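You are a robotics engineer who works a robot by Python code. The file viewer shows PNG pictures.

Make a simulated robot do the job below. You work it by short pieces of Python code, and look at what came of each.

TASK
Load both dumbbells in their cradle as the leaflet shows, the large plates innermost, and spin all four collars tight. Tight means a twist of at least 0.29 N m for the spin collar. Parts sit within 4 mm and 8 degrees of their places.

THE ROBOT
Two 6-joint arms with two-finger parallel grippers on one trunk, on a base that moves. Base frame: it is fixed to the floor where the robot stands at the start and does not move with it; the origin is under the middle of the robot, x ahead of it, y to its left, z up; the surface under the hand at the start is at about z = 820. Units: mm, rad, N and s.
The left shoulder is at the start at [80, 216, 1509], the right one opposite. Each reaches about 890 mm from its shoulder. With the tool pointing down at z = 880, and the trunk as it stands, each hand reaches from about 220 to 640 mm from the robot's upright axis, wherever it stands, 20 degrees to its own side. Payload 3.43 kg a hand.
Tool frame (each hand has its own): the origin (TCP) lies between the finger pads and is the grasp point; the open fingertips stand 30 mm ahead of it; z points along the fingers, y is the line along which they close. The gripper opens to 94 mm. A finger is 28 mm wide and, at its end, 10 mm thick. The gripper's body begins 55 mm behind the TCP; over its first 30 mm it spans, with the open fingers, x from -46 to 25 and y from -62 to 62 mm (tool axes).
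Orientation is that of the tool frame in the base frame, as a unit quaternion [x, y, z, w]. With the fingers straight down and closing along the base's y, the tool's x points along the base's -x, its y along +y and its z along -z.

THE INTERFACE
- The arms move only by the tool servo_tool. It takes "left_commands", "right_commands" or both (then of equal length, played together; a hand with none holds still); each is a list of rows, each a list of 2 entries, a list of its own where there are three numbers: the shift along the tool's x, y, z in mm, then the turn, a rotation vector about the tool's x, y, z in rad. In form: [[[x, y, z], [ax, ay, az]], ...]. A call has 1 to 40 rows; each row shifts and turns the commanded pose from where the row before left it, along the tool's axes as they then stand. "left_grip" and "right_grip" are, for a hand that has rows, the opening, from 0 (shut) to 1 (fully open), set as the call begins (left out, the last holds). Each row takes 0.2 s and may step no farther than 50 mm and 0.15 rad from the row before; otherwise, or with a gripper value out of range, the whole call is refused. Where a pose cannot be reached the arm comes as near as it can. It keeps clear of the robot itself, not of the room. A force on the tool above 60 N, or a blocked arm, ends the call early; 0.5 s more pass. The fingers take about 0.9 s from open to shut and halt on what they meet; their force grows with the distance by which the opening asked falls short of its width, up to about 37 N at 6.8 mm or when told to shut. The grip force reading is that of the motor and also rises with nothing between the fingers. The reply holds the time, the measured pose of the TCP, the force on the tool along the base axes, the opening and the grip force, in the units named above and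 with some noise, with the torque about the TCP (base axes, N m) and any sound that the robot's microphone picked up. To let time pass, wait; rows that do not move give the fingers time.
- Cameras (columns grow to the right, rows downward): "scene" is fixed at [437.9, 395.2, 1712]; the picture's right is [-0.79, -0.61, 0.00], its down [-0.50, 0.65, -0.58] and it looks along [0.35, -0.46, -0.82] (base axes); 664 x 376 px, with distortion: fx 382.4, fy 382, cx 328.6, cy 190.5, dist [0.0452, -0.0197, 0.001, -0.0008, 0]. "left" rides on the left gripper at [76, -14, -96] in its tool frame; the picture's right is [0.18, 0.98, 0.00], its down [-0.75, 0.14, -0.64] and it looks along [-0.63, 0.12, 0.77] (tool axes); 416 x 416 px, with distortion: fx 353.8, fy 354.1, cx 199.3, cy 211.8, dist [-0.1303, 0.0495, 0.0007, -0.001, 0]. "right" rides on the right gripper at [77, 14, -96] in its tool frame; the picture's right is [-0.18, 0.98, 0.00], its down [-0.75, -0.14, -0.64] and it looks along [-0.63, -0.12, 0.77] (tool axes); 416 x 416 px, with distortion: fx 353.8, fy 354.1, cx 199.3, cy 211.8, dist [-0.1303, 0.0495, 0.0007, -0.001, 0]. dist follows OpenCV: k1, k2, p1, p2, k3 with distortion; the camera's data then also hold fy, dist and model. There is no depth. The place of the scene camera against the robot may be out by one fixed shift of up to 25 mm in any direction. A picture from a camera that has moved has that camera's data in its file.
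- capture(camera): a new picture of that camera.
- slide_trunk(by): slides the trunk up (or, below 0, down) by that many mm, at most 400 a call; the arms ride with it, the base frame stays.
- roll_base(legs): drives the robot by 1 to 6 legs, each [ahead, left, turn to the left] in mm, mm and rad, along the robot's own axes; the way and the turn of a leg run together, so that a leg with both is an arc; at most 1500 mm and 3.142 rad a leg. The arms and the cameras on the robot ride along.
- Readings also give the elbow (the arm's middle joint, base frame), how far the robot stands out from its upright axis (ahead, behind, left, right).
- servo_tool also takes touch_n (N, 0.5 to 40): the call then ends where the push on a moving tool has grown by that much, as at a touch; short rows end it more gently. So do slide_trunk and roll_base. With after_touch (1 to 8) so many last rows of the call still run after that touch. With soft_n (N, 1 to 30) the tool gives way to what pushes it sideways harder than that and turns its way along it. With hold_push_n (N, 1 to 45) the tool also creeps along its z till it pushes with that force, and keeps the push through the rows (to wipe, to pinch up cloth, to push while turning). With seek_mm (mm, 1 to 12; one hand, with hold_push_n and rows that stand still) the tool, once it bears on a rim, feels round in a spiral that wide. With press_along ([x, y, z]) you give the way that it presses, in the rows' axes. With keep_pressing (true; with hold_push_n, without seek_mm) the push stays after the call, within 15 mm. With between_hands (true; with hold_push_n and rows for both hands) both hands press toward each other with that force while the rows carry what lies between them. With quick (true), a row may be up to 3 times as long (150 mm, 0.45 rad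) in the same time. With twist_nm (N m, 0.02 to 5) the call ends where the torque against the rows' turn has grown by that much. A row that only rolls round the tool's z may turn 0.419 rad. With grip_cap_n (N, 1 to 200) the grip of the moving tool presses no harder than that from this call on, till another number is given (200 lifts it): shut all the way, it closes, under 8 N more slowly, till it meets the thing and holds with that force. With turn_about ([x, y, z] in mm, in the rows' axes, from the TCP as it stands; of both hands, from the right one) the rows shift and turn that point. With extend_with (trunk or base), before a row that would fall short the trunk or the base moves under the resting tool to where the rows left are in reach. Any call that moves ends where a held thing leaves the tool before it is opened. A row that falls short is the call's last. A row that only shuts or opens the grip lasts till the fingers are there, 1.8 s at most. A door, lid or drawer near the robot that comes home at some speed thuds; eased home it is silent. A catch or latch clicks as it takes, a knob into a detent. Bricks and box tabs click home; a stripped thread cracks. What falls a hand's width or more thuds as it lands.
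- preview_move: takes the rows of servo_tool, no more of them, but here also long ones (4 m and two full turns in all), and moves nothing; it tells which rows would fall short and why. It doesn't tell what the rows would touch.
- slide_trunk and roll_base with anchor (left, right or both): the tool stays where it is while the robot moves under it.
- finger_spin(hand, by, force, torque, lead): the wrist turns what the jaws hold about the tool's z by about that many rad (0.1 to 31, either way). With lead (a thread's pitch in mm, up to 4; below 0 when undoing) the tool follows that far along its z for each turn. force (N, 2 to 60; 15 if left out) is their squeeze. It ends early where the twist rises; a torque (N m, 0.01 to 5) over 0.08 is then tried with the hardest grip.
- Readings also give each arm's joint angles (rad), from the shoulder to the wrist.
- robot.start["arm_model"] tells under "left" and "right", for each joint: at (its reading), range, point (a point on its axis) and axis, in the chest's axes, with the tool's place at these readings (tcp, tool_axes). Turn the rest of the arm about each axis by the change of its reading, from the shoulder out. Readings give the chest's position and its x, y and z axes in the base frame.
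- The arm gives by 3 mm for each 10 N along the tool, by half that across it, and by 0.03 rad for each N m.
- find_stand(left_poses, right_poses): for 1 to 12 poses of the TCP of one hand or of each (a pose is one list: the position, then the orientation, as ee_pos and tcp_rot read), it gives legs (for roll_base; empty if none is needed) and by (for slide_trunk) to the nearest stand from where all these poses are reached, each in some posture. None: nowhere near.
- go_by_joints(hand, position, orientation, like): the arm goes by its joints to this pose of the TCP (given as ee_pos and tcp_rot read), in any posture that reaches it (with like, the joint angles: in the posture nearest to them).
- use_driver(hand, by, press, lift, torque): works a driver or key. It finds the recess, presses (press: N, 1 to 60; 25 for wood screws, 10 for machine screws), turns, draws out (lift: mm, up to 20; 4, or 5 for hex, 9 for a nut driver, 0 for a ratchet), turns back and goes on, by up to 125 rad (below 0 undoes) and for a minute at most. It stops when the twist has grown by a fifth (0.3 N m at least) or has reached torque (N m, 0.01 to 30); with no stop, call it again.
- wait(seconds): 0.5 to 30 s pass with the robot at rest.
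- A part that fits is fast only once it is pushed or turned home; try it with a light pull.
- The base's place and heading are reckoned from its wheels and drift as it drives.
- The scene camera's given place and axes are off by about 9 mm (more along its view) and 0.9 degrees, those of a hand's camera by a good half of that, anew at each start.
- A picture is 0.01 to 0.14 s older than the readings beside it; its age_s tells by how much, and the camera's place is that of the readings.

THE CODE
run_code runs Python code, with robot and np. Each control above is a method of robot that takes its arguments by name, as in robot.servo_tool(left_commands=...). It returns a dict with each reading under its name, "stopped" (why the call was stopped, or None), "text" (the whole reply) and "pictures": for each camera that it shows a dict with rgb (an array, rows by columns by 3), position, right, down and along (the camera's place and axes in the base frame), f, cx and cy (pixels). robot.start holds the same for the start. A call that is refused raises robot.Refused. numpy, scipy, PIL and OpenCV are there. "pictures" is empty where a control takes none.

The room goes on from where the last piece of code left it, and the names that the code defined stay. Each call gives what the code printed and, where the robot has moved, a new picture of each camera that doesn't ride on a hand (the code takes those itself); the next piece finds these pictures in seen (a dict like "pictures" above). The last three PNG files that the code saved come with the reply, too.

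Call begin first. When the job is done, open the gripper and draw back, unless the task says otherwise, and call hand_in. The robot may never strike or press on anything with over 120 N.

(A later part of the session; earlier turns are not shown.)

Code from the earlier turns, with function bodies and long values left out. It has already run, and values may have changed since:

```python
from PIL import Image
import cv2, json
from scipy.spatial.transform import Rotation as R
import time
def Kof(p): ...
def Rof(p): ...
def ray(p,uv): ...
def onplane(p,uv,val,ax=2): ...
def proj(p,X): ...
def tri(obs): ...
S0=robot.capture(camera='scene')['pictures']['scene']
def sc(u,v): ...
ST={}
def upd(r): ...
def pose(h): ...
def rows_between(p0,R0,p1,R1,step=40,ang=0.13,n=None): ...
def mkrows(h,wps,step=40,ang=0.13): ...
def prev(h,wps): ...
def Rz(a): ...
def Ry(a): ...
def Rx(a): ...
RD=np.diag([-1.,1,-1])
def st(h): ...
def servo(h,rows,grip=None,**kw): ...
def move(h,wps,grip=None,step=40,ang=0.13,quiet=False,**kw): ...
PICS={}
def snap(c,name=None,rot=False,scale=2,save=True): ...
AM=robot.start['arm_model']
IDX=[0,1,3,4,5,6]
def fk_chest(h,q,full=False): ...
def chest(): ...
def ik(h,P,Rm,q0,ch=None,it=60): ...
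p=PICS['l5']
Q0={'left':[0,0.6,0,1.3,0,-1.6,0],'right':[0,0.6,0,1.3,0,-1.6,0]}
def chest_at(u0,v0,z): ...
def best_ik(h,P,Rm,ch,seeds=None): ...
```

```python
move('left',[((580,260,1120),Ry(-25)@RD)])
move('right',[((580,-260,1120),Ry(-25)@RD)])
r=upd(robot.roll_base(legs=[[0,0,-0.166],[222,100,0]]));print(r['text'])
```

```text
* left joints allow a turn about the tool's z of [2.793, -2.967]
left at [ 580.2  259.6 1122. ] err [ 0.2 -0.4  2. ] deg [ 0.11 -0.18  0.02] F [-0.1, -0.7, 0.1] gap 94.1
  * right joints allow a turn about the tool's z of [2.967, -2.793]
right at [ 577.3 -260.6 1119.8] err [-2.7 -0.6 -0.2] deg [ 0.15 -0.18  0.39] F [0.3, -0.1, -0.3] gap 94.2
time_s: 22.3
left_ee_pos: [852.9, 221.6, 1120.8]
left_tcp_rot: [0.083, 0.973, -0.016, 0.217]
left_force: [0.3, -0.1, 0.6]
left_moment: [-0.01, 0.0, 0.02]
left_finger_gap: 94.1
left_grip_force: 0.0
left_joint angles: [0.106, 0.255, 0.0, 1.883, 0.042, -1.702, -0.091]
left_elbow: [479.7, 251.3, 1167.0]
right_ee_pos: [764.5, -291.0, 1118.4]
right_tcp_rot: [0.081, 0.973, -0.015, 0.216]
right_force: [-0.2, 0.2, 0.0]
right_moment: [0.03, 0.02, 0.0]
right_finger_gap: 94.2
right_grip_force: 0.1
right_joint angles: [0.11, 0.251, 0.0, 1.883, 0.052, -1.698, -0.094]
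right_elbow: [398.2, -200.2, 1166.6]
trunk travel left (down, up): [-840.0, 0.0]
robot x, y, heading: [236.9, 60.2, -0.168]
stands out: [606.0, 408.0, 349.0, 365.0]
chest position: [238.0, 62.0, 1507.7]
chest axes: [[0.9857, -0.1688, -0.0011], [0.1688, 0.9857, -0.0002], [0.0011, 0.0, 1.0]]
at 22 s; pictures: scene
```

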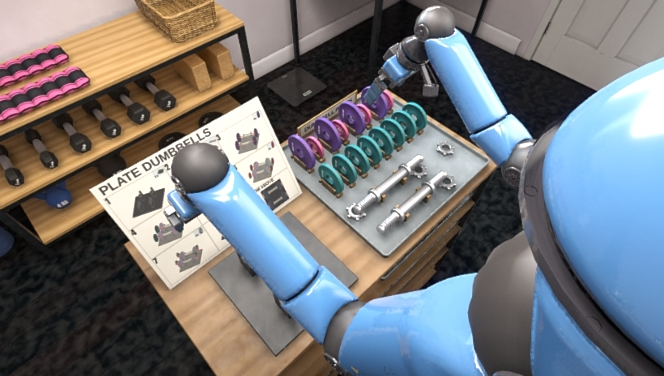

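```python
TW={'R':Rz(-9.6),'t':np.zeros(3)}   # W->base
def pose(h):
    p=np.array(ST[h+'_ee_pos'],float);Rm=R.from_quat(ST[h+'_tcp_rot']).as_matrix()
    return TW['R'].T@(p-TW['t']),TW['R'].T@Rm
def chest(): return TW['R'].T@(np.array(ST['chest position'])-TW['t']),TW['R'].T@np.array(ST['chest axes']).T
def snap(c,name=None,rot=True,scale=2,save=True):
    r=robot.capture(camera=c);p=dict(r['pictures'][c])
    if 'left_ee_pos' in r: upd(r)
    p['position']=TW['R'].T@(p['position']-TW['t'])
    for k in('right','down','along'):p[k]=TW['R'].T@p[k]
    p['cam']=c
    if c!='scene': p['tcp']=pose(c);p['q']=list(ST[c+'_joint angles'])
    if name: PICS[name]=p
    if save:
        im=Image.fromarray(p['rgb'])
        if rot and c!='scene': im=im.rotate(180)
        im.resize((im.width*scale,im.height*scale),Image.LANCZOS).save((name or c)+'.png')
    return p
def servo(h,rows,grip=None,**kw):
    a={h+'_commands':rows}
    if grip is not None: a[h+'_grip']=grip
    r=upd(robot.servo_tool(**a,**kw))
    if r['stopped']: print('STOPPED:',r['stopped'])
    for k in r:
        if k not in robot.start and 'joints allow' not in k: print('  *',k,r[k])
    return r
def check(h,wps,verbose=False):
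    p0,R0=pose(h);q=np.array(ST[h+'_joint angles']);worst=9
    for p1,R1 in wps:
        p1=p0 if p1 is None else np.array(p1,float);R1=R0 if R1 is None else R1
        rv=R.from_matrix(R0.T@R1).as_rotvec();n=int(max(1,np.ceil(np.linalg.norm(p1-p0)/60),np.ceil(np.linalg.norm(rv)/0.25)))
        for i in range(1,n+1):
            q,e,m=ik(h,p0+(p1-p0)*i/n,R0@R.from_rotvec(rv*i/n).as_matrix(),q)
            worst=min(worst,m if e<1 else -e)
        if verbose: print(p1,q,round(e,1),round(m,2))
        p0,R0=p1,R1
    return worst
r=robot.capture(camera='right');print([k for k in r])
print(chest())
move('left',[((700,380,1120),Ry(-30)@RD)])
r=upd(robot.slide_trunk(by=-50));print(chest()[0]);st('left');st('right')
def look(h,target,dist,yaw,pitch,roll=0,off=24):
    Rm=Rz(yaw)@Rx(roll)@Ry(-pitch)@RD
    cam=np.array([76,-14 if h=='left' else 14,-96.]); d=np.array([-np.sin(np.radians(off)),0.12 if h=='left' else -0.12,np.cos(np.radians(off))]);d/=np.linalg.norm(d)
    return np.array(target,float)-Rm@(cam+d*dist),Rm
for t,d,y,pi,ro in [((760,-150,850),330,0,10,0),((760,-150,850),330,40,15,0),((760,-150,850),330,-40,15,0)]:
    P,Rm=look('right',t,d,y,pi,ro);print(P,check('right',[(P,Rm)]))
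```

```text
['stopped', 'text', 'taken', 'pictures']
(array([ 224.33,  100.82, 1507.7 ]), array([[ 1.,  0.,  0.],
       [-0.,  1.,  0.],
       [-0., -0.,  1.]]))
left at [ 698.23  380.47 1121.  ] err [-1.77  0.47  1.  ] deg [-0.26  0.09 -0.09] F [-0.8, -1.4, -0.2] gap 94.1
[ 223.34  100.66 1458.3 ]
left pos [ 698.87  379.06 1072.2 ] z [ 0.5  -0.01 -0.87] y [ 0.    1.   -0.01] F [-0.4, -0.3, 0.3] M [-0.02, 0.03, 0.01] gap 94.1 gf 0.1 q [0.216, -0.047, 0.0, 2.238, 0.112, -1.679, -0.175] t 25.3
right pos [ 801.22 -160.12 1068.5 ] z [ 0.42  0.01 -0.91] y [-0.    1.    0.01] F [0.7, 0.5, 0.0] M [0.01, -0.03, 0.0] gap 94.2 gf 0.1 q [0.11, 0.251, 0.0, 1.883, 0.052, -1.698, -0.094] t 25.3
[ 668.3  -124.68 1040.29] 0.023611076320565916
[ 661.04 -199.99 1031.57] 0.0362616061774057
[ 693.59  -61.22 1031.57] 0.06990603374289206
at 25 s; pictures: scene
```

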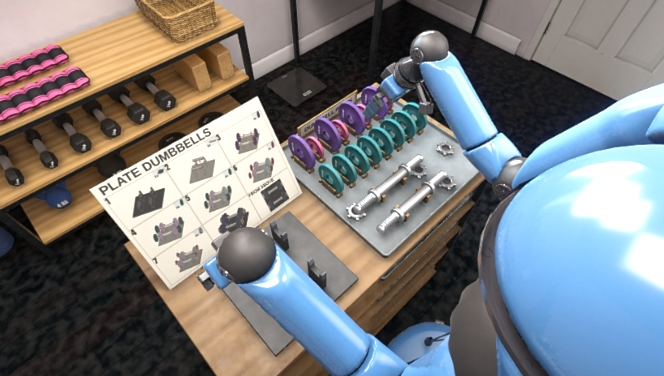

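```python
def sheet(names,fn,cols=4,rot=True,sz=416):
    rows=(len(names)+cols-1)//cols;im=Image.new('RGB',(cols*sz,rows*sz))
    for i,n in enumerate(names):
        a=Image.fromarray(PICS[n]['rgb'])
        if rot:a=a.rotate(180)
        im.paste(a.resize((sz,sz)),((i%cols)*sz,(i//cols)*sz))
    im.save(fn)
move('left',[((660,560,1060),Ry(-35)@RD)])
VIEWS=[((880,200,880),330,0,25,0),((880,200,880),300,30,25,0),((880,200,880),300,-25,25,0),((900,240,920),260,10,40,0),((900,240,920),300,45,40,10),((800,280,860),300,25,20,0),((800,280,860),280,60,25,0),((800,280,860),280,0,20,20),((790,280,860),270,-30,20,15),((720,280,860),270,20,12,0),((860,250,880),330,70,30,0),((860,220,880),300,10,25,-15)]
for t,d,y,pi,ro in VIEWS:
    P,Rm=look('right',t,d,y,pi,ro);print(P,round(check('right',[(P,Rm)]),2))
```

```text
left at [ 660.29  562.19 1059.8 ] err [ 0.29  2.19 -0.2 ] deg [ 0.23 -0.25  0.17] F [-0.8, 1.2, 0.3] gap 94.1
[ 742.17  225.32 1040.07] 0.32
[ 769.23  161.16 1020.53] 0.33
[ 784.65  268.46 1020.53] 0.33
[ 786.66  237.25 1008.48] 0.38
[ 793.36  137.64 1028.05] 0.36
[ 697.77  256.32 1010.05] 0.31
[733.05 202.76 987.5 ] 0.33
[711.13 251.76 994.2 ] 0.32
[711.14 307.35 988.94] 0.33
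[654.33 275.43 998.78] 0.25
[ 784.48  116.53 1027.45] 0.34
[ 736.44  256.47 1010.11] 0.33
at 27 s; pictures: scene
```

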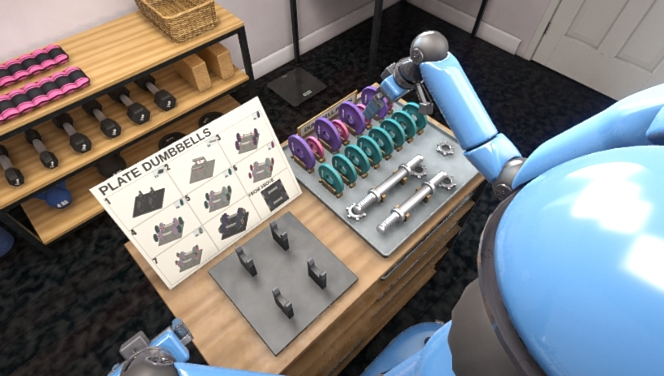

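```python
X,e=tri([(S0,sc(594,108)),(PICS['l2'],(415.5-1018/3,415.5-505/3))]);print(TW['R'].T@X,e)
def still(h,n=2): return servo(h,[[[0,0,0],[0,0,0]]]*n)
names=[]
for i,(t,d,y,pi,ro) in enumerate(VIEWS):
    P,Rm=look('right',t,d,y,pi,ro);move('right',[(P,Rm)],quiet=True);upd(robot.wait(seconds=0.5));snap('right','cr%d'%i,save=False);names.append('cr%d'%i)
sheet(names,'sheet.png')
```

```text
[1033.68   78.64 1065.75] [array([ 2.4, -2.2]), array([ 6.5, -1.6])]
right at [ 772.32  163.69 1021.  ] err [3.08 2.53 0.47] deg [-0.1   0.09  0.12] F [-0.4, 0.1, 0.0] gap 94.2
right at [ 781.75  268.02 1021.8 ] err [-2.9  -0.43  1.27] deg [ 0.11 -0.06  0.17] F [-0.8, -0.7, 0.1] gap 94.2
at 56 s; pictures: scene, sheet.png
```

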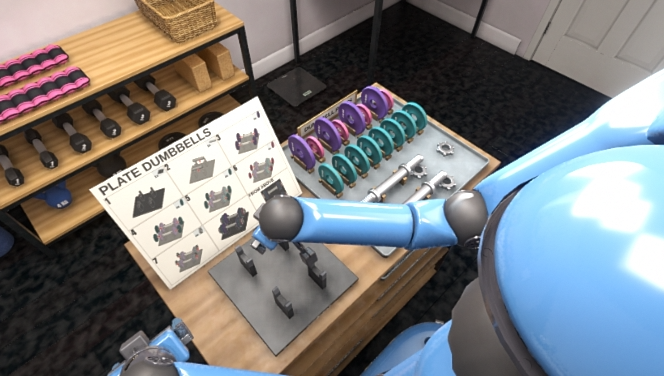

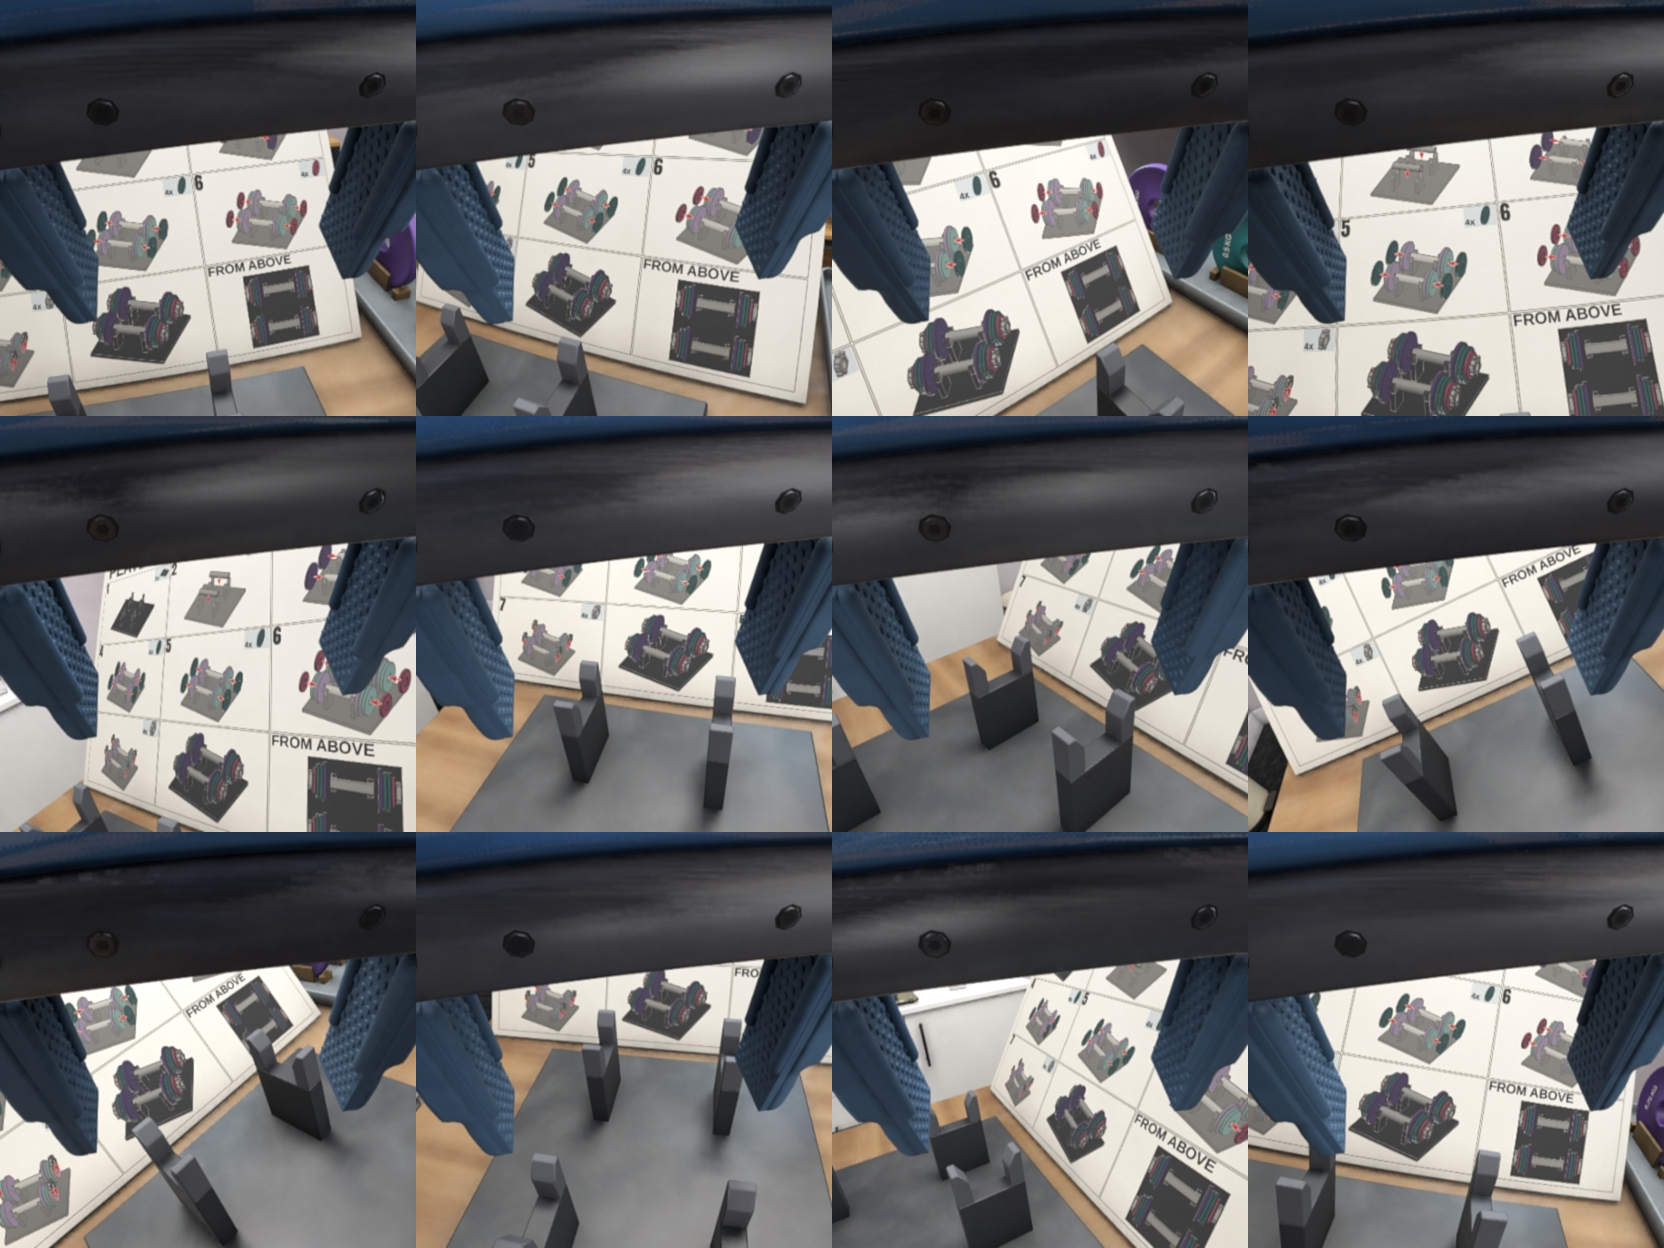

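```python
move('right',[((740,100,1070),Ry(-25)@RD),((740,-200,1070),Ry(-25)@RD)])
VL=[((880,330,880),330,0,25,0),((880,330,880),300,-30,25,0),((880,330,880),300,25,25,0),((900,300,920),260,-10,40,0),((900,300,920),300,-45,40,-10),((800,300,860),300,-25,20,0),((800,300,860),280,-60,25,0),((800,300,860),280,0,20,-20),((790,300,860),270,30,20,-15),((700,290,870),280,-40,15,0),((860,280,880),330,-70,30,0),((860,300,880),300,-10,25,15)]
names=[]
for i,(t,d,y,pi,ro) in enumerate(VL):
    P,Rm=look('left',t,d,y,pi,ro);m=check('left',[(P,Rm)]);print(P,round(m,2))
    if m<0.03: continue
    move('left',[(P,Rm)],quiet=True);upd(robot.wait(seconds=0.5));snap('left','cl%d'%i,save=False);names.append('cl%d'%i)
sheet(names,'sheet.png')
```

```text
right at [ 736.89 -197.68 1068.3 ] err [-3.11  2.32 -1.7 ] deg [ 0.18 -0.02 -0.23] F [0.9, -0.1, -0.6] gap 94.2
[ 742.17  304.68 1040.07] 0.35
[ 769.23  368.84 1020.53] 0.34
[ 784.65  261.54 1020.53] 0.37
[ 786.66  302.75 1008.48] 0.53
[ 793.36  402.36 1028.05] 0.3
[ 697.77  323.68 1010.05] 0.29
[733.05 377.24 987.5 ] 0.22
[711.13 328.24 994.2 ] 0.25
[711.14 272.65 988.94] 0.44
[ 628.8   324.47 1012.99] 0.13
[ 784.48  413.47 1027.45] 0.11
[ 736.44  263.53 1010.11] 0.22
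at 86 s; pictures: scene, sheet.png
```

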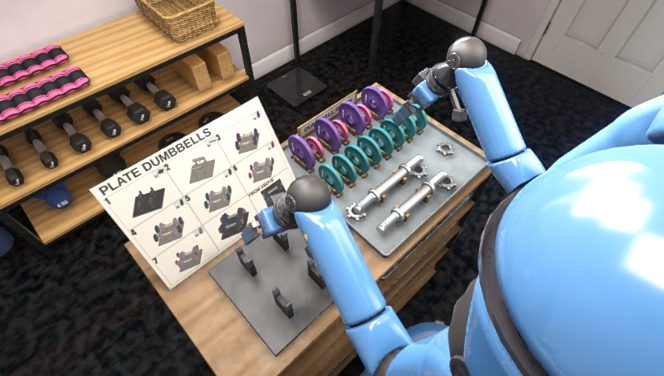

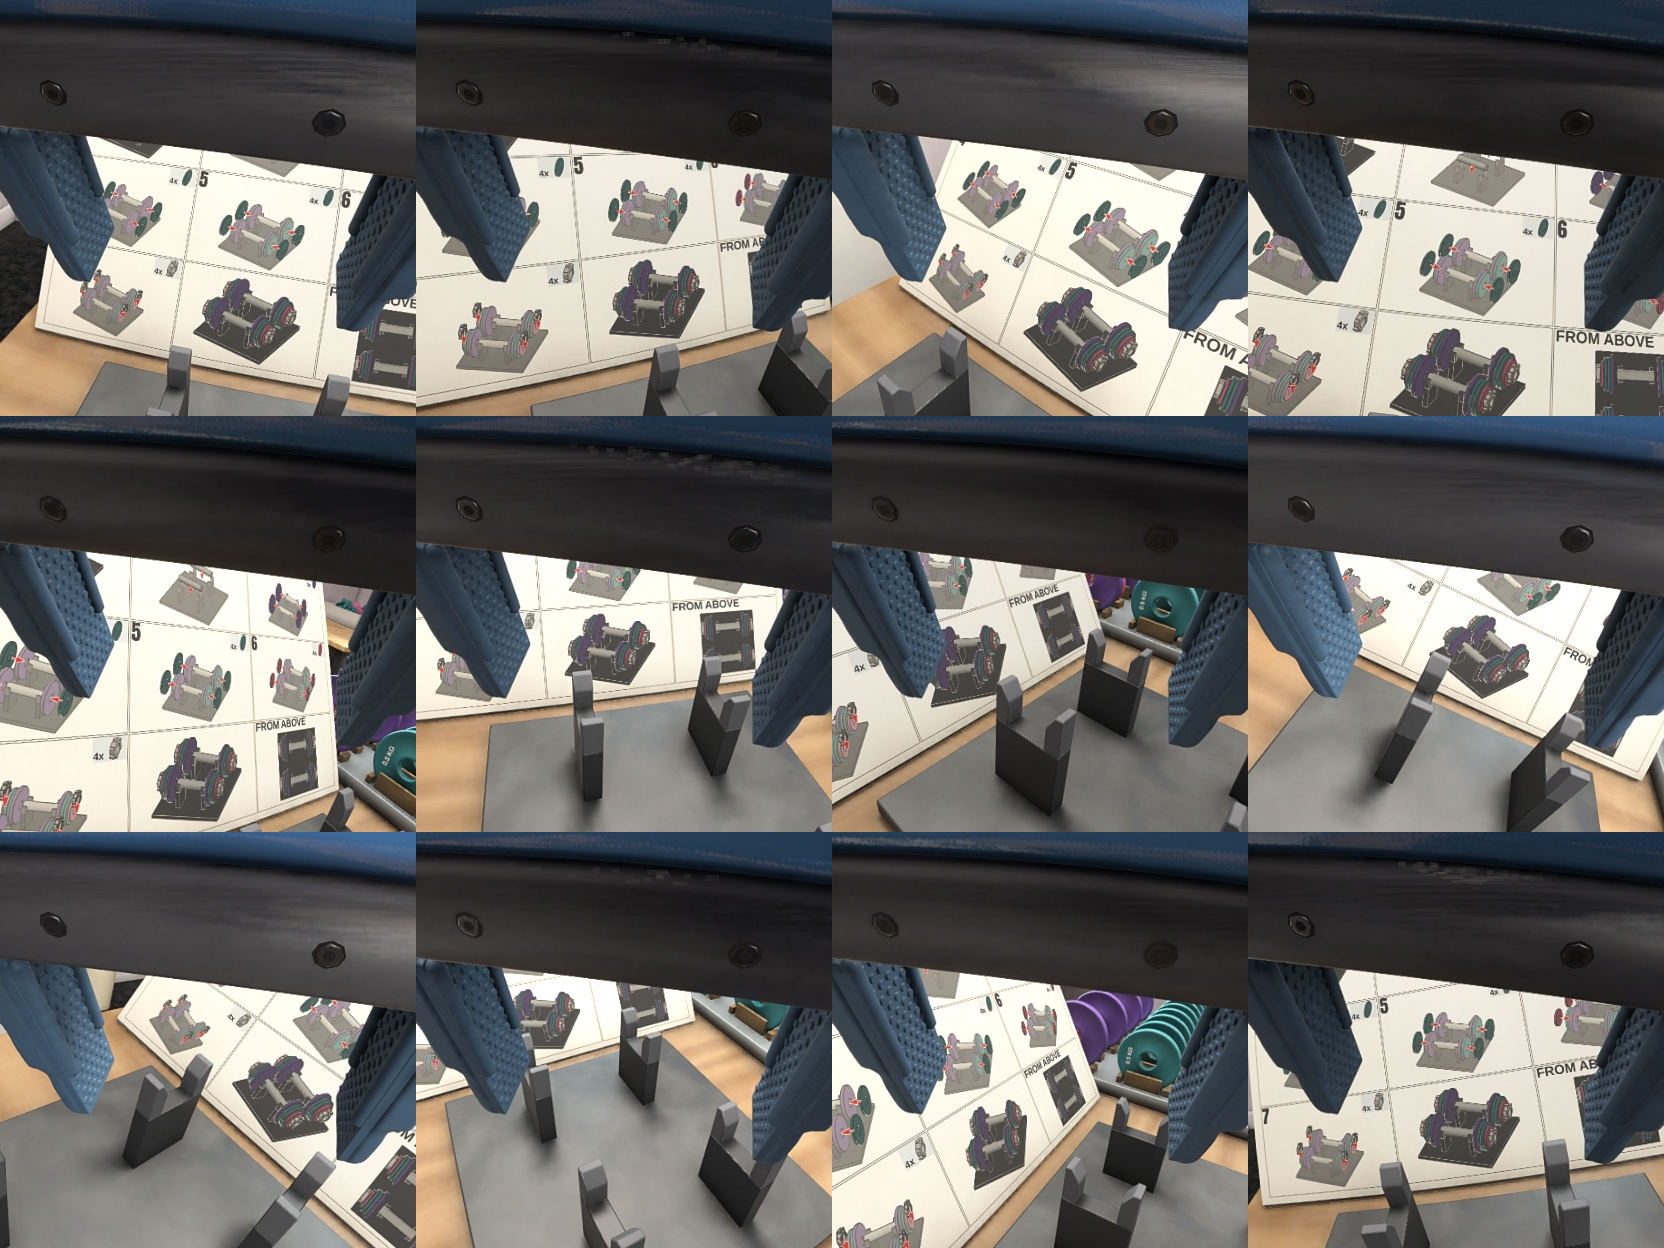

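```python
from scipy.optimize import least_squares
from scipy.sparse import lil_matrix
def gmask(c):
    m=np.zeros((416,416),np.uint8)
    if c=='left': poly=[(0,0),(416,0),(416,172),(385,160),(355,140),(338,128),(322,128),(296,186),(306,222),(322,276),(100,246),(74,244),(74,185),(86,160),(86,80),(52,78),(30,108),(0,112)]
    else: poly=[(0,0),(416,0),(416,132),(380,118),(345,86),(312,88),(312,160),(326,200),(348,252),(76,282),(94,228),(104,190),(78,130),(52,132),(28,170),(0,190)]
    cv2.fillPoly(m,[np.array(poly,np.int32)],255);return m
GM={c:gmask(c) for c in('left','right')}
def projf(p,X):
    c=(np.asarray(X,float).reshape(-1,3)-p['position'])@Rof(p);x=c[:,0]/c[:,2];y=c[:,1]/c[:,2];r2=x*x+y*y;k1,k2,p1,p2,k3=p['dist']
    f=1+k1*r2+k2*r2*r2
    uv=np.c_[p['f']*(x*f+2*p1*x*y+p2*(r2+2*x*x))+p['cx'],p['fy']*(y*f+p1*(r2+2*y*y)+2*p2*x*y)+p['cy']]
    uv[(c[:,2]<=1)|(r2>3)]=-1e4
    return uv
def rect(p,O,ex,ey,w,h,s):
    gx,gy=np.meshgrid(np.arange(int(w*s))/s,np.arange(int(h*s))/s)
    X=O+gx.reshape(-1,1)*ex+gy.reshape(-1,1)*ey;uv=projf(p,X).reshape(gx.shape+(2,)).astype(np.float32)
    im=cv2.remap(p['rgb'],uv[...,0],uv[...,1],cv2.INTER_CUBIC)
    m=cv2.remap(GM[p['cam']],uv[...,0],uv[...,1],cv2.INTER_NEAREST) if p.get('cam') in GM else None
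    return im,m
CN=['cr%d'%i for i in range(12)]+['cl%d'%i for i in range(12)]
ey=np.array([872-1034,0,820-1066.]);ey/=np.linalg.norm(ey);LP=dict(O=np.array([1034,520,1066.]),ex=np.array([0,-1.,0]),ey=ey)
sift=cv2.SIFT_create(2000,contrastThreshold=0.02)
F={}
for n in CN:
    im,m=rect(PICS[n],LP['O'],LP['ex'],LP['ey'],460,300,2)
    k,d=sift.detectAndCompute(cv2.cvtColor(im,cv2.COLOR_RGB2GRAY),cv2.erode(m,np.ones((13,13))))
    F[n]=(np.array([x.pt for x in k]),d)
pairs=[]
bf=cv2.BFMatcher()
for i,a in enumerate(CN):
    for b in CN[i+1:]:
        ms=[m for m,n2 in bf.knnMatch(F[a][1],F[b][1],k=2) if m.distance<0.75*n2.distance and np.linalg.norm(F[a][0][m.queryIdx]-F[b][0][m.trainIdx])<50]
        if len(ms)<12: continue
        A=F[a][0][[m.queryIdx for m in ms]];B=F[b][0][[m.trainIdx for m in ms]]
        H,inl=cv2.findHomography(A,B,cv2.RANSAC,1.5);inl=inl.ravel()>0
        if inl.sum()<10: continue
        f=lambda n,P:projf(PICS[n],LP['O']+P[:,:1]/2*LP['ex']+P[:,1:]/2*LP['ey'])
        pairs.append((a,b,f(a,A[inl]),f(b,B[inl])))
print(len(pairs),sum(len(p[2]) for p in pairs))
# nominal mounts from the pictures
MOUNT0={}
for c,pre in(('right','cr'),('left','cl')):
    ts=[PICS[pre+str(i)]['tcp'][1].T@(PICS[pre+str(i)]['position']-PICS[pre+str(i)]['tcp'][0]) for i in range(12)]
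    rs=R.from_matrix([PICS[pre+str(i)]['tcp'][1].T@Rof(PICS[pre+str(i)]) for i in range(12)])
    MOUNT0[c]=(np.mean(ts,0),rs.mean().as_matrix());print(c,np.mean(ts,0),np.std(ts,0),np.degrees((rs*rs.mean().inv()).as_rotvec().std(0)))
```

```text
276 23470
right [ 76.34  14.54 -97.04] [0.92 0.57 0.79] [0.11 0.08 0.07]
left [ 76.84 -13.71 -96.69] [0.81 0.82 0.7 ] [0.07 0.06 0.07]
at 86 s; pictures: none, as the robot has not moved
```

```python
def norm_pts(p,uv): 
    n=cv2.undistortPointsIter(np.array(uv,float).reshape(-1,1,2),Kof(p),np.array(p['dist']),None,None,(3,50,1e-9)).reshape(-1,2);return np.c_[n,np.ones(len(n))]
rng=np.random.default_rng(0)
PP=[]
for a,b,A,B in pairs:
    ix=rng.permutation(len(A))[:25];PP.append((CN.index(a),CN.index(b),norm_pts(PICS[a],A[ix]),norm_pts(PICS[b],B[ix])))
IA=np.concatenate([[i]*len(A) for i,j,A,B in PP]);IB=np.concatenate([[j]*len(A) for i,j,A,B in PP]);NA=np.concatenate([x[2] for x in PP]);NB=np.concatenate([x[3] for x in PP])
P0=np.array([PICS[n]['position'] for n in CN]);R0s=np.array([R.from_matrix(Rof(PICS[n])).as_matrix() for n in CN]);HS=np.array([0]*12+[1]*12)
def cams(x):
    m=x[:12].reshape(2,6)[HS];d=x[15:].reshape(-1,6)
    P=P0+np.einsum('nij,nj->ni',R0s,m[:,:3])+d[:,:3]
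    Rm=R.from_rotvec(d[:,3:]/1000).as_matrix()@R0s@R.from_rotvec(m[:,3:]/1000).as_matrix()
    return P,Rm
n0=np.cross(LP['ex'],LP['ey']);c0=LP['O']+230*LP['ex']+200*LP['ey']
def plane(x):
    n=n0+x[12]/1000*LP['ex']+x[13]/1000*LP['ey'];n/=np.linalg.norm(n);return n,n@c0+x[14]
def res(x):
    P,Rm=cams(x);n,dd=plane(x)
    da=np.einsum('nij,nj->ni',Rm[IA],NA);X=P[IA]+da*((dd-P[IA]@n)/(da@n))[:,None]
    c=np.einsum('nji,nj->ni',Rm[IB],X-P[IB]);e=(c[:,:2]/c[:,2:]-NB[:,:2])*354
    e=e/0.8; e=e/np.sqrt(1+(e**2).sum(1,keepdims=True)/2)**0.5
    d=x[15:].reshape(-1,6)
    return np.r_[e.ravel(),(d[:,:3]/0.5).ravel(),(d[:,3:]/1.2).ravel(),(x[:12].reshape(2,6)/np.array([4,4,4,10,10,10])).ravel()]
t=time.time();sol=least_squares(res,np.zeros(15+6*24),max_nfev=15);print(time.time()-t)
x=sol.x;cov=np.linalg.inv(sol.jac.T@sol.jac)
print(x[:12].reshape(2,6));print(np.sqrt(np.diag(cov))[:15]);print(x[12:15]);print(x[15:].reshape(-1,6));print(np.std(sol.fun[:2*len(IA)])*0.8)
```

```text
4.007878065109253
[[-0.31  2.93  5.73 -9.56  8.26 -3.57]
 [-1.09  4.93  7.14 -6.59  3.83 -6.04]]
[0.46 0.58 0.56 0.82 1.52 1.07 0.45 0.58 0.55 0.82 1.48 1.07 1.48 0.79 0.45]
[  0.44 -58.63 -12.8 ]
[[ 0.2  -0.17 -0.19 -0.21 -0.07 -0.87]
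 [-0.38 -0.23  0.29  0.08  0.19 -0.44]
 [-0.24  0.02 -0.05 -0.12  0.22  0.38]
 [-0.1   0.78  0.64  0.23 -0.99  0.65]
 [ 0.77 -0.78  0.27 -0.06 -0.59 -1.34]
 [ 0.02  0.18  0.07  0.05 -0.03  0.27]
 [ 0.23  0.21 -0.09  0.95  0.13 -0.38]
 [-0.83  0.36 -0.27  0.92  1.27  0.93]
 [-1.05  0.17  0.09 -0.22  0.8  -0.59]
 [ 0.99  0.33 -0.81 -0.54  0.37  0.12]
 [-0.68  0.15 -0.02  0.31  0.66  1.38]
 [ 0.6  -0.08 -0.14 -0.59 -0.3   0.59]
 [ 0.33 -0.3   0.32  0.3  -1.01 -0.78]
 [-0.25 -0.45  0.01 -0.27  0.17 -0.71]
 [-0.76 -0.37  0.11 -1.18  0.63  0.32]
 [ 0.82  0.19  0.03  0.41 -0.61 -0.27]
 [-0.15  0.1   0.08 -0.18  0.17 -0.05]
 [ 0.54 -0.15  0.23 -0.59 -0.95  0.54]
 [ 0.62 -0.25 -0.96  1.17  0.86  0.77]
 [-0.55  0.02  0.35  0.14 -0.06 -0.25]
 [-0.26 -0.14 -0.24  0.18  0.64 -0.1 ]
 [ 0.08 -0.11  0.33  0.01 -0.82 -0.49]
 [-0.18  0.42 -0.09  0.52  0.01  0.35]
 [ 0.25  0.1   0.03 -0.53 -0.37  0.45]]
0.24399088642297928
at 86 s; pictures: none, as the robot has not moved
```

```python
MC={'right':x[:6].copy(),'left':x[6:12].copy()}
Pc,Rc=cams(x);LPn,LPd=plane(x)
def setcam(p,P,Rm):
    p['position']=P;p['right'],p['down'],p['along']=Rm[:,0],Rm[:,1],Rm[:,2]
for i,n in enumerate(CN):
    PICS[n]['raw']=(P0[i],R0s[i]);setcam(PICS[n],Pc[i],Rc[i])
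MOUNT={c:(MOUNT0[c][0]+MOUNT0[c][1]@MC[c][:3],MOUNT0[c][1]@R.from_rotvec(MC[c][3:]/1000).as_matrix()) for c in MC}
print(MOUNT)
def toolcam(c,cal=True):
    p={k:PICS['cr0' if c=='right' else 'cl0'][k] for k in('f','fy','cx','cy','dist','rgb','cam')};setcam(p,*(MOUNT if cal else MOUNT0)[c]);return p
def draw(p,polys,fn=None,scale=3,crop=None,rot=True):
    im=cv2.resize(p['rgb'],None,fx=scale,fy=scale,interpolation=cv2.INTER_CUBIC)
    for P,col in polys:
        uv=(projf(p,P)+0.5)*scale-0.5
        if len(uv)==1: cv2.circle(im,tuple(np.round(uv[0]).astype(int).tolist()),3,col,-1)
        elif np.abs(uv).max()<9000: cv2.polylines(im,[np.round(uv*8).astype(np.int32)],False,col,1,cv2.LINE_AA,3)
    if crop: im=im[crop[1]*scale:crop[3]*scale,crop[0]*scale:crop[2]*scale]
    if rot: im=im[::-1,::-1]
    if fn: Image.fromarray(np.ascontiguousarray(im)).save(fn)
    return im
ims=[]
for c in('left','right'):
    pol=[]
    for s in(-1,1): pol.append((np.array([[14,47*s,-10],[14,47*s,30],[-14,47*s,30],[-14,47*s,-10]]),(255,0,0)))
    ims.append(draw(toolcam(c),pol,crop=(0,60,416,300),rot=False))
Image.fromarray(np.vstack(ims)).save('f.png')
L=[];t=time.time()
for i in range(12):
    still('left',1);L.append(np.r_[pose('left')[0],fk_chest('left',ST['left_joint angles'])[0],chest()[0]])
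print(np.array(L),time.time()-t,ST['time_s'])
t=time.time();L=[robot.capture(camera='left')['pictures']['left']['position'] for i in range(8)];print(np.array(L),time.time()-t)
```

```text
{'right': (array([ 70.58,  13.15, -94.53]), array([[-0.18, -0.75, -0.64],
       [ 0.98, -0.14, -0.11],
       [-0.01, -0.65,  0.76]])), 'left': (array([ 68.41, -13.24, -94.38]), array([[ 0.19, -0.75, -0.64],
       [ 0.98,  0.15,  0.12],
       [ 0.  , -0.65,  0.76]]))}
  * left_mean force [-0.09, 0.57, -0.39]
  * right_mean force [0.04, 0.08, -0.26]
  * left_mean force [0.07, -0.39, -0.05]
  * right_mean force [0.05, -0.14, 0.03]
  * left_mean force [0.06, -0.12, -0.26]
  * right_mean force [-0.13, 0.02, 0.16]
  * left_mean force [0.45, -0.12, 0.48]
  * right_mean force [-0.29, 0.22, -0.2]
  * left_mean force [0.05, 0.01, 0.14]
  * right_mean force [0.67, -0.2, -0.06]
  * left_mean force [-0.01, 0.23, -0.2]
  * right_mean force [-0.42, 0.14, 0.38]
  * left_mean force [-0.53, 0.14, 0.15]
  * right_mean force [-0.09, -0.29, -0.07]
  * left_mean force [-0.08, 0.08, -0.12]
  * right_mean force [0.09, 0.29, -0.27]
  * left_mean force [0.38, 0.35, 0.11]
  * right_mean force [-0.1, -0.34, -0.56]
  * left_mean force [-0.25, 0.2, -0.81]
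  * right_mean force [-0.11, -0.33, -0.09]
  * left_mean force [-0.27, -0.22, -0.3]
  * right_mean force [0.35, -0.11, 0.32]
  * left_mean force [0.17, 0.11, -0.29]
  * right_mean force [0.05, -0.24, 0.2]
[[ 737.8   263.43 1011.2   513.91  163.79 -447.45  222.54   99.4  1458.8 ]
 [ 737.8   263.43 1011.2   513.91  163.79 -447.45  222.44   99.39 1458.8 ]
 [ 737.8   263.43 1011.2   513.91  163.79 -447.45  222.46   99.29 1458.8 ]
 [ 737.7   263.41 1011.1   513.91  163.79 -447.45  222.54   99.4  1458.8 ]
 [ 737.7   263.41 1011.1   513.91  163.79 -447.45  222.44   99.39 1458.8 ]
 [ 737.7   263.41 1011.1   513.91  163.79 -447.45  222.54   99.4  1458.8 ]
 [ 737.7   263.41 1011.2   513.91  163.79 -447.45  222.44   99.39 1458.8 ]
 [ 737.7   263.41 1011.1   513.91  163.79 -447.45  222.54   99.4  1458.8 ]
 [ 737.7   263.41 1011.1   513.91  163.79 -447.45  222.44   99.39 1458.8 ]
 [ 737.7   263.41 1011.1   513.91  163.79 -447.45  222.54   99.4  1458.8 ]
 [ 737.7   263.41 1011.1   513.91  163.79 -447.45  222.44   99.39 1458.8 ]
 [ 737.7   263.41 1011.1   513.91  163.79 -447.45  222.54   99.4  1458.8 ]] 5.915668725967407 89.7
[[ 657.5  147.9 1060.5]
 [ 657.5  147.9 1060.5]
 [ 657.5  147.9 1060.5]
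 [ 657.5  147.9 1060.5]
 [ 657.5  147.9 1060.5]
 [ 657.5  147.9 1060.5]
 [ 657.5  147.9 1060.5]
 [ 657.5  147.9 1060.5]] 3.059114456176758
at 90 s; pictures: scene, f.png
```

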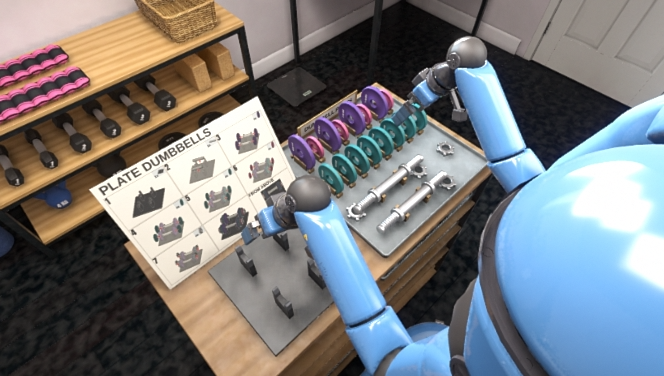

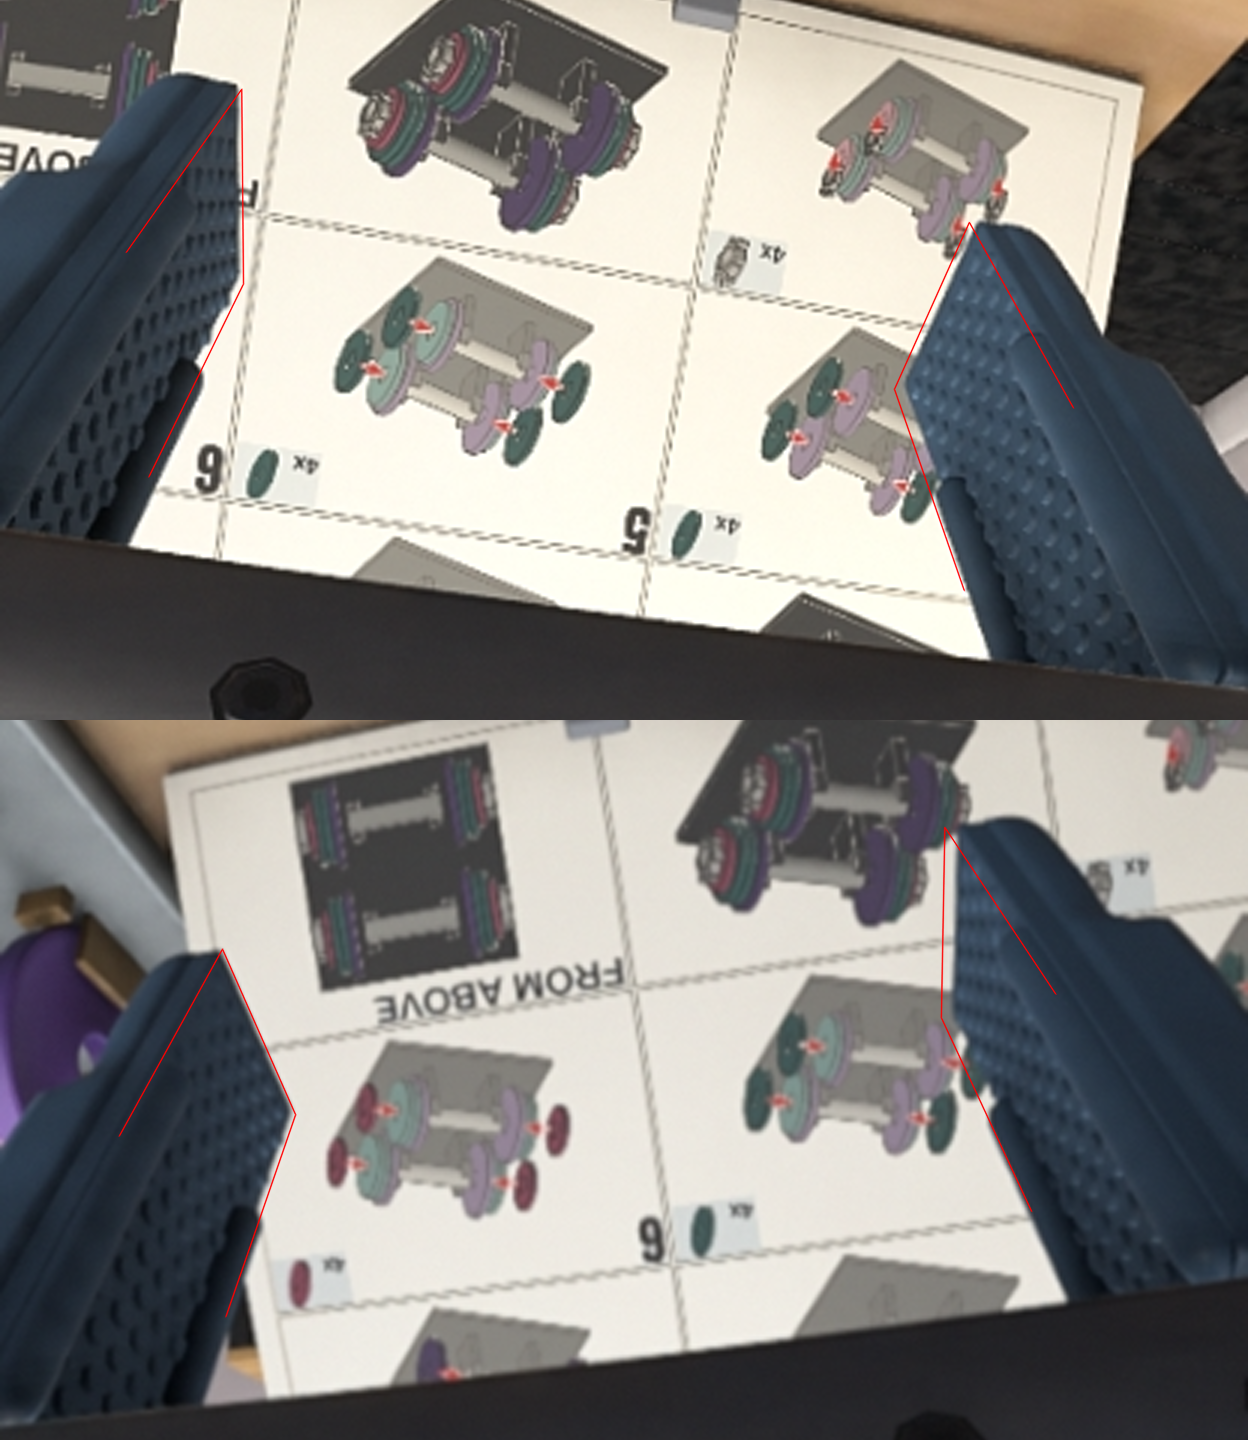

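```python
E={'pic':[],'ee':[],'fk':[]}
chm=(np.array([223.0,100.0,1458.5]),np.eye(3))
for n in CN:
    p=PICS[n];c=p['cam'];Rt=Rof(p)@MOUNT[c][1].T;Pt=p['position']-Rt@MOUNT[c][0]
    Rp=p['raw'][1]@MOUNT0[c][1].T;Pp=p['raw'][0]-Rp@MOUNT0[c][0]
    Pf,Rf=fk_chest(c,p['q']);Pf=Pf+chm[0]
    for k,(P,Rm) in dict(pic=(Pp,Rp),ee=p['tcp'],fk=(Pf,Rf)).items():
        E[k].append(np.r_[P-Pt,1000*R.from_matrix(Rm@Rt.T).as_rotvec()])
for k in E:
    e=np.array(E[k]);print(k,'R mean',e[:12].mean(0),'sd',e[:12].std(0));print(k,'L mean',e[12:].mean(0),'sd',e[12:].std(0))
print(np.array(E['fk']))
```

```text
pic R mean [ 0.06 -0.09  0.01 -0.07 -0.14 -0.06] sd [0.66 0.42 0.37 0.47 0.59 0.76]
pic L mean [-0.05  0.08 -0.02  0.    0.11  0.02] sd [0.49 0.26 0.4  0.58 0.62 0.48]
ee R mean [ 0.01  0.1   0.06 -0.15  0.16 -0.19] sd [0.68 0.67 0.59 1.37 1.54 1.22]
ee L mean [ 0.07 -0.05 -0.02 -0.03  0.2   0.06] sd [0.41 0.57 0.53 0.98 0.9  1.36]
fk R mean [-0.86  0.41  0.41  0.79  0.15  2.4 ] sd [0.33 0.39 0.47 1.14 1.14 0.89]
fk L mean [-0.94  0.06  0.5  -0.16 -0.53  1.87] sd [0.32 0.24 0.26 0.77 0.98 0.72]
[[-1.12 -0.29 -0.07  0.26 -0.59  1.86]
 [-0.79  0.97  1.32  1.4   0.26  2.44]
 [-0.82  0.63  0.45  0.21  0.58  4.  ]
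 [-0.46  0.47  0.97  2.26  0.04  1.12]
 [-0.9   1.11  0.44  0.65  2.39  3.81]
 [-0.33  0.08  0.96  1.43  0.98  1.65]
 [-0.71  0.22  0.47 -0.67  0.72  1.38]
 [-0.98  0.66  0.36  1.99 -1.73  2.87]
 [-1.22  0.59  0.19  0.45 -0.74  2.82]
 [-0.39  0.09  0.26  2.74 -1.68  2.1 ]
 [-1.48  0.38 -0.42 -1.09  0.43  3.06]
 [-1.09  0.    0.01 -0.17  1.16  1.73]
 [-1.24 -0.07  0.16  0.51  0.22  2.41]
 [-1.34 -0.29  0.36 -0.8  -0.22  1.85]
 [-0.53  0.37  0.66 -1.04 -1.84  1.63]
 [-0.55  0.17  0.25 -0.51 -0.02  1.84]
 [-1.01 -0.29  0.58 -0.73 -0.53  2.24]
 [-1.01  0.28  0.5  -0.8   0.79  3.07]
 [-1.   -0.04  0.31  0.74 -1.7   1.13]
 [-0.83  0.2   1.18 -0.33 -1.65  0.57]
 [-0.65 -0.29  0.51  1.77 -0.8   1.62]
 [-1.12  0.28  0.44 -0.34  0.74  1.82]
 [-1.53  0.37  0.7   0.02 -1.89  3.07]
 [-0.52  0.06  0.35 -0.41  0.47  1.16]]
at 90 s; pictures: none, as the robot has not moved
```

```python
CH={'P':[],'R':[],'last':None};BIAS={'left':[],'right':[]}
def resetch():
    CH['P']=[];CH['R']=[]
def chest_base():
    return np.mean(CH['P'],0),R.from_matrix(CH['R']).mean().as_matrix()
def upd(r):
    for k,v in r.items():
        if k!='pictures': ST[k]=v
    if 'chest position' in r:
        c=np.array(r['chest position']);C=np.array(r['chest axes']).T
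        if CH['P'] and np.linalg.norm(c-np.mean(CH['P'],0))>3.2: print('  (chest moved',c-np.mean(CH['P'],0),')');resetch()
        if not CH['P'] or np.linalg.norm(c-CH['P'][-1])>0.25: CH['P'].append(c);CH['R'].append(C)
    return r
def chest():
    c,C=chest_base();return TW['R'].T@(c-TW['t']),TW['R'].T@C
def rawpose(h):
    p=np.array(ST[h+'_ee_pos'],float);Rm=R.from_quat(ST[h+'_tcp_rot']).as_matrix()
    return TW['R'].T@(p-TW['t']),TW['R'].T@Rm
def fkpose(h):
    c,C=chest();P,Rm=fk_chest(h,ST[h+'_joint angles']);return c+C@P,R.from_matrix(C@Rm).as_matrix()
def blend(a,b,w): return a[0]*(1-w)+b[0]*w, a[1]@R.from_rotvec(w*R.from_matrix(a[1].T@b[1]).as_rotvec()).as_matrix()
def pose(h):
    a=rawpose(h);n=len(CH['P']);w=0.7 if n>=8 else (0.5 if n>=4 else 0.2)
    f=fkpose(h)
    if np.linalg.norm(f[0]-a[0])>3.5: return a
    return blend(a,f,w)
def servo(h,rows,grip=None,**kw):
    a={h+'_commands':rows}
    if grip is not None: a[h+'_grip']=grip
    r=upd(robot.servo_tool(**a,**kw))
    if r['stopped']: print('STOPPED:',r['stopped'])
    for k in r:
        if k not in robot.start and 'joints allow' not in k and 'mean force' not in k: print('  *',k,r[k])
    return r
def snap(c,name=None,rot=True,scale=2,save=False,navg=2):
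    rs=[robot.capture(camera=c)['pictures'][c] for i in range(navg)];p=dict(rs[-1])
    if navg>1: p['rgb']=np.round(np.mean([a['rgb'] for a in rs],0)).astype(np.uint8)
    P=TW['R'].T@(p['position']-TW['t']);Rm=TW['R'].T@R.from_matrix(Rof(p)).as_matrix();p['cam']=c
    if c!='scene':
        Rp=Rm@MOUNT0[c][1].T;Pp=P-Rp@MOUNT0[c][0]
        tp=blend(pose(c),(Pp,Rp),0.3);p['tcp']=tp;p['q']=list(ST[c+'_joint angles'])
        P,Rm=tp[0]+tp[1]@MOUNT[c][0],tp[1]@MOUNT[c][1]
    setcam(p,P,Rm)
    if name: PICS[name]=p
    if save:
        im=Image.fromarray(p['rgb'])
        if rot and c!='scene': im=im.rotate(180)
        im.resize((im.width*scale,im.height*scale),Image.LANCZOS).save((name or c)+'.png')
    return p
upd(dict(ST))
def show(n,crop=None,scale=4,fn=None):
    # upright view, crop in upright pixel coords, with ticks in upright pixel coords
    im=PICS[n]['rgb'][::-1,::-1];x0,y0,x1,y1=crop or (0,120,416,416)
    im=cv2.resize(np.ascontiguousarray(im[y0:y1,x0:x1]),None,fx=scale,fy=scale,interpolation=cv2.INTER_CUBIC)
    Image.fromarray(im).save(fn or n+'.png');return im
def up(X,Y,crop=(0,120),scale=4): return (415-((X+0.5)/scale-0.5+crop[0]),415-((Y+0.5)/scale-0.5+crop[1]))
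show('cl6');show('cl8');show('cl9')
```

```text
at 90 s; pictures: cl6.png, cl8.png, cl9.png
```

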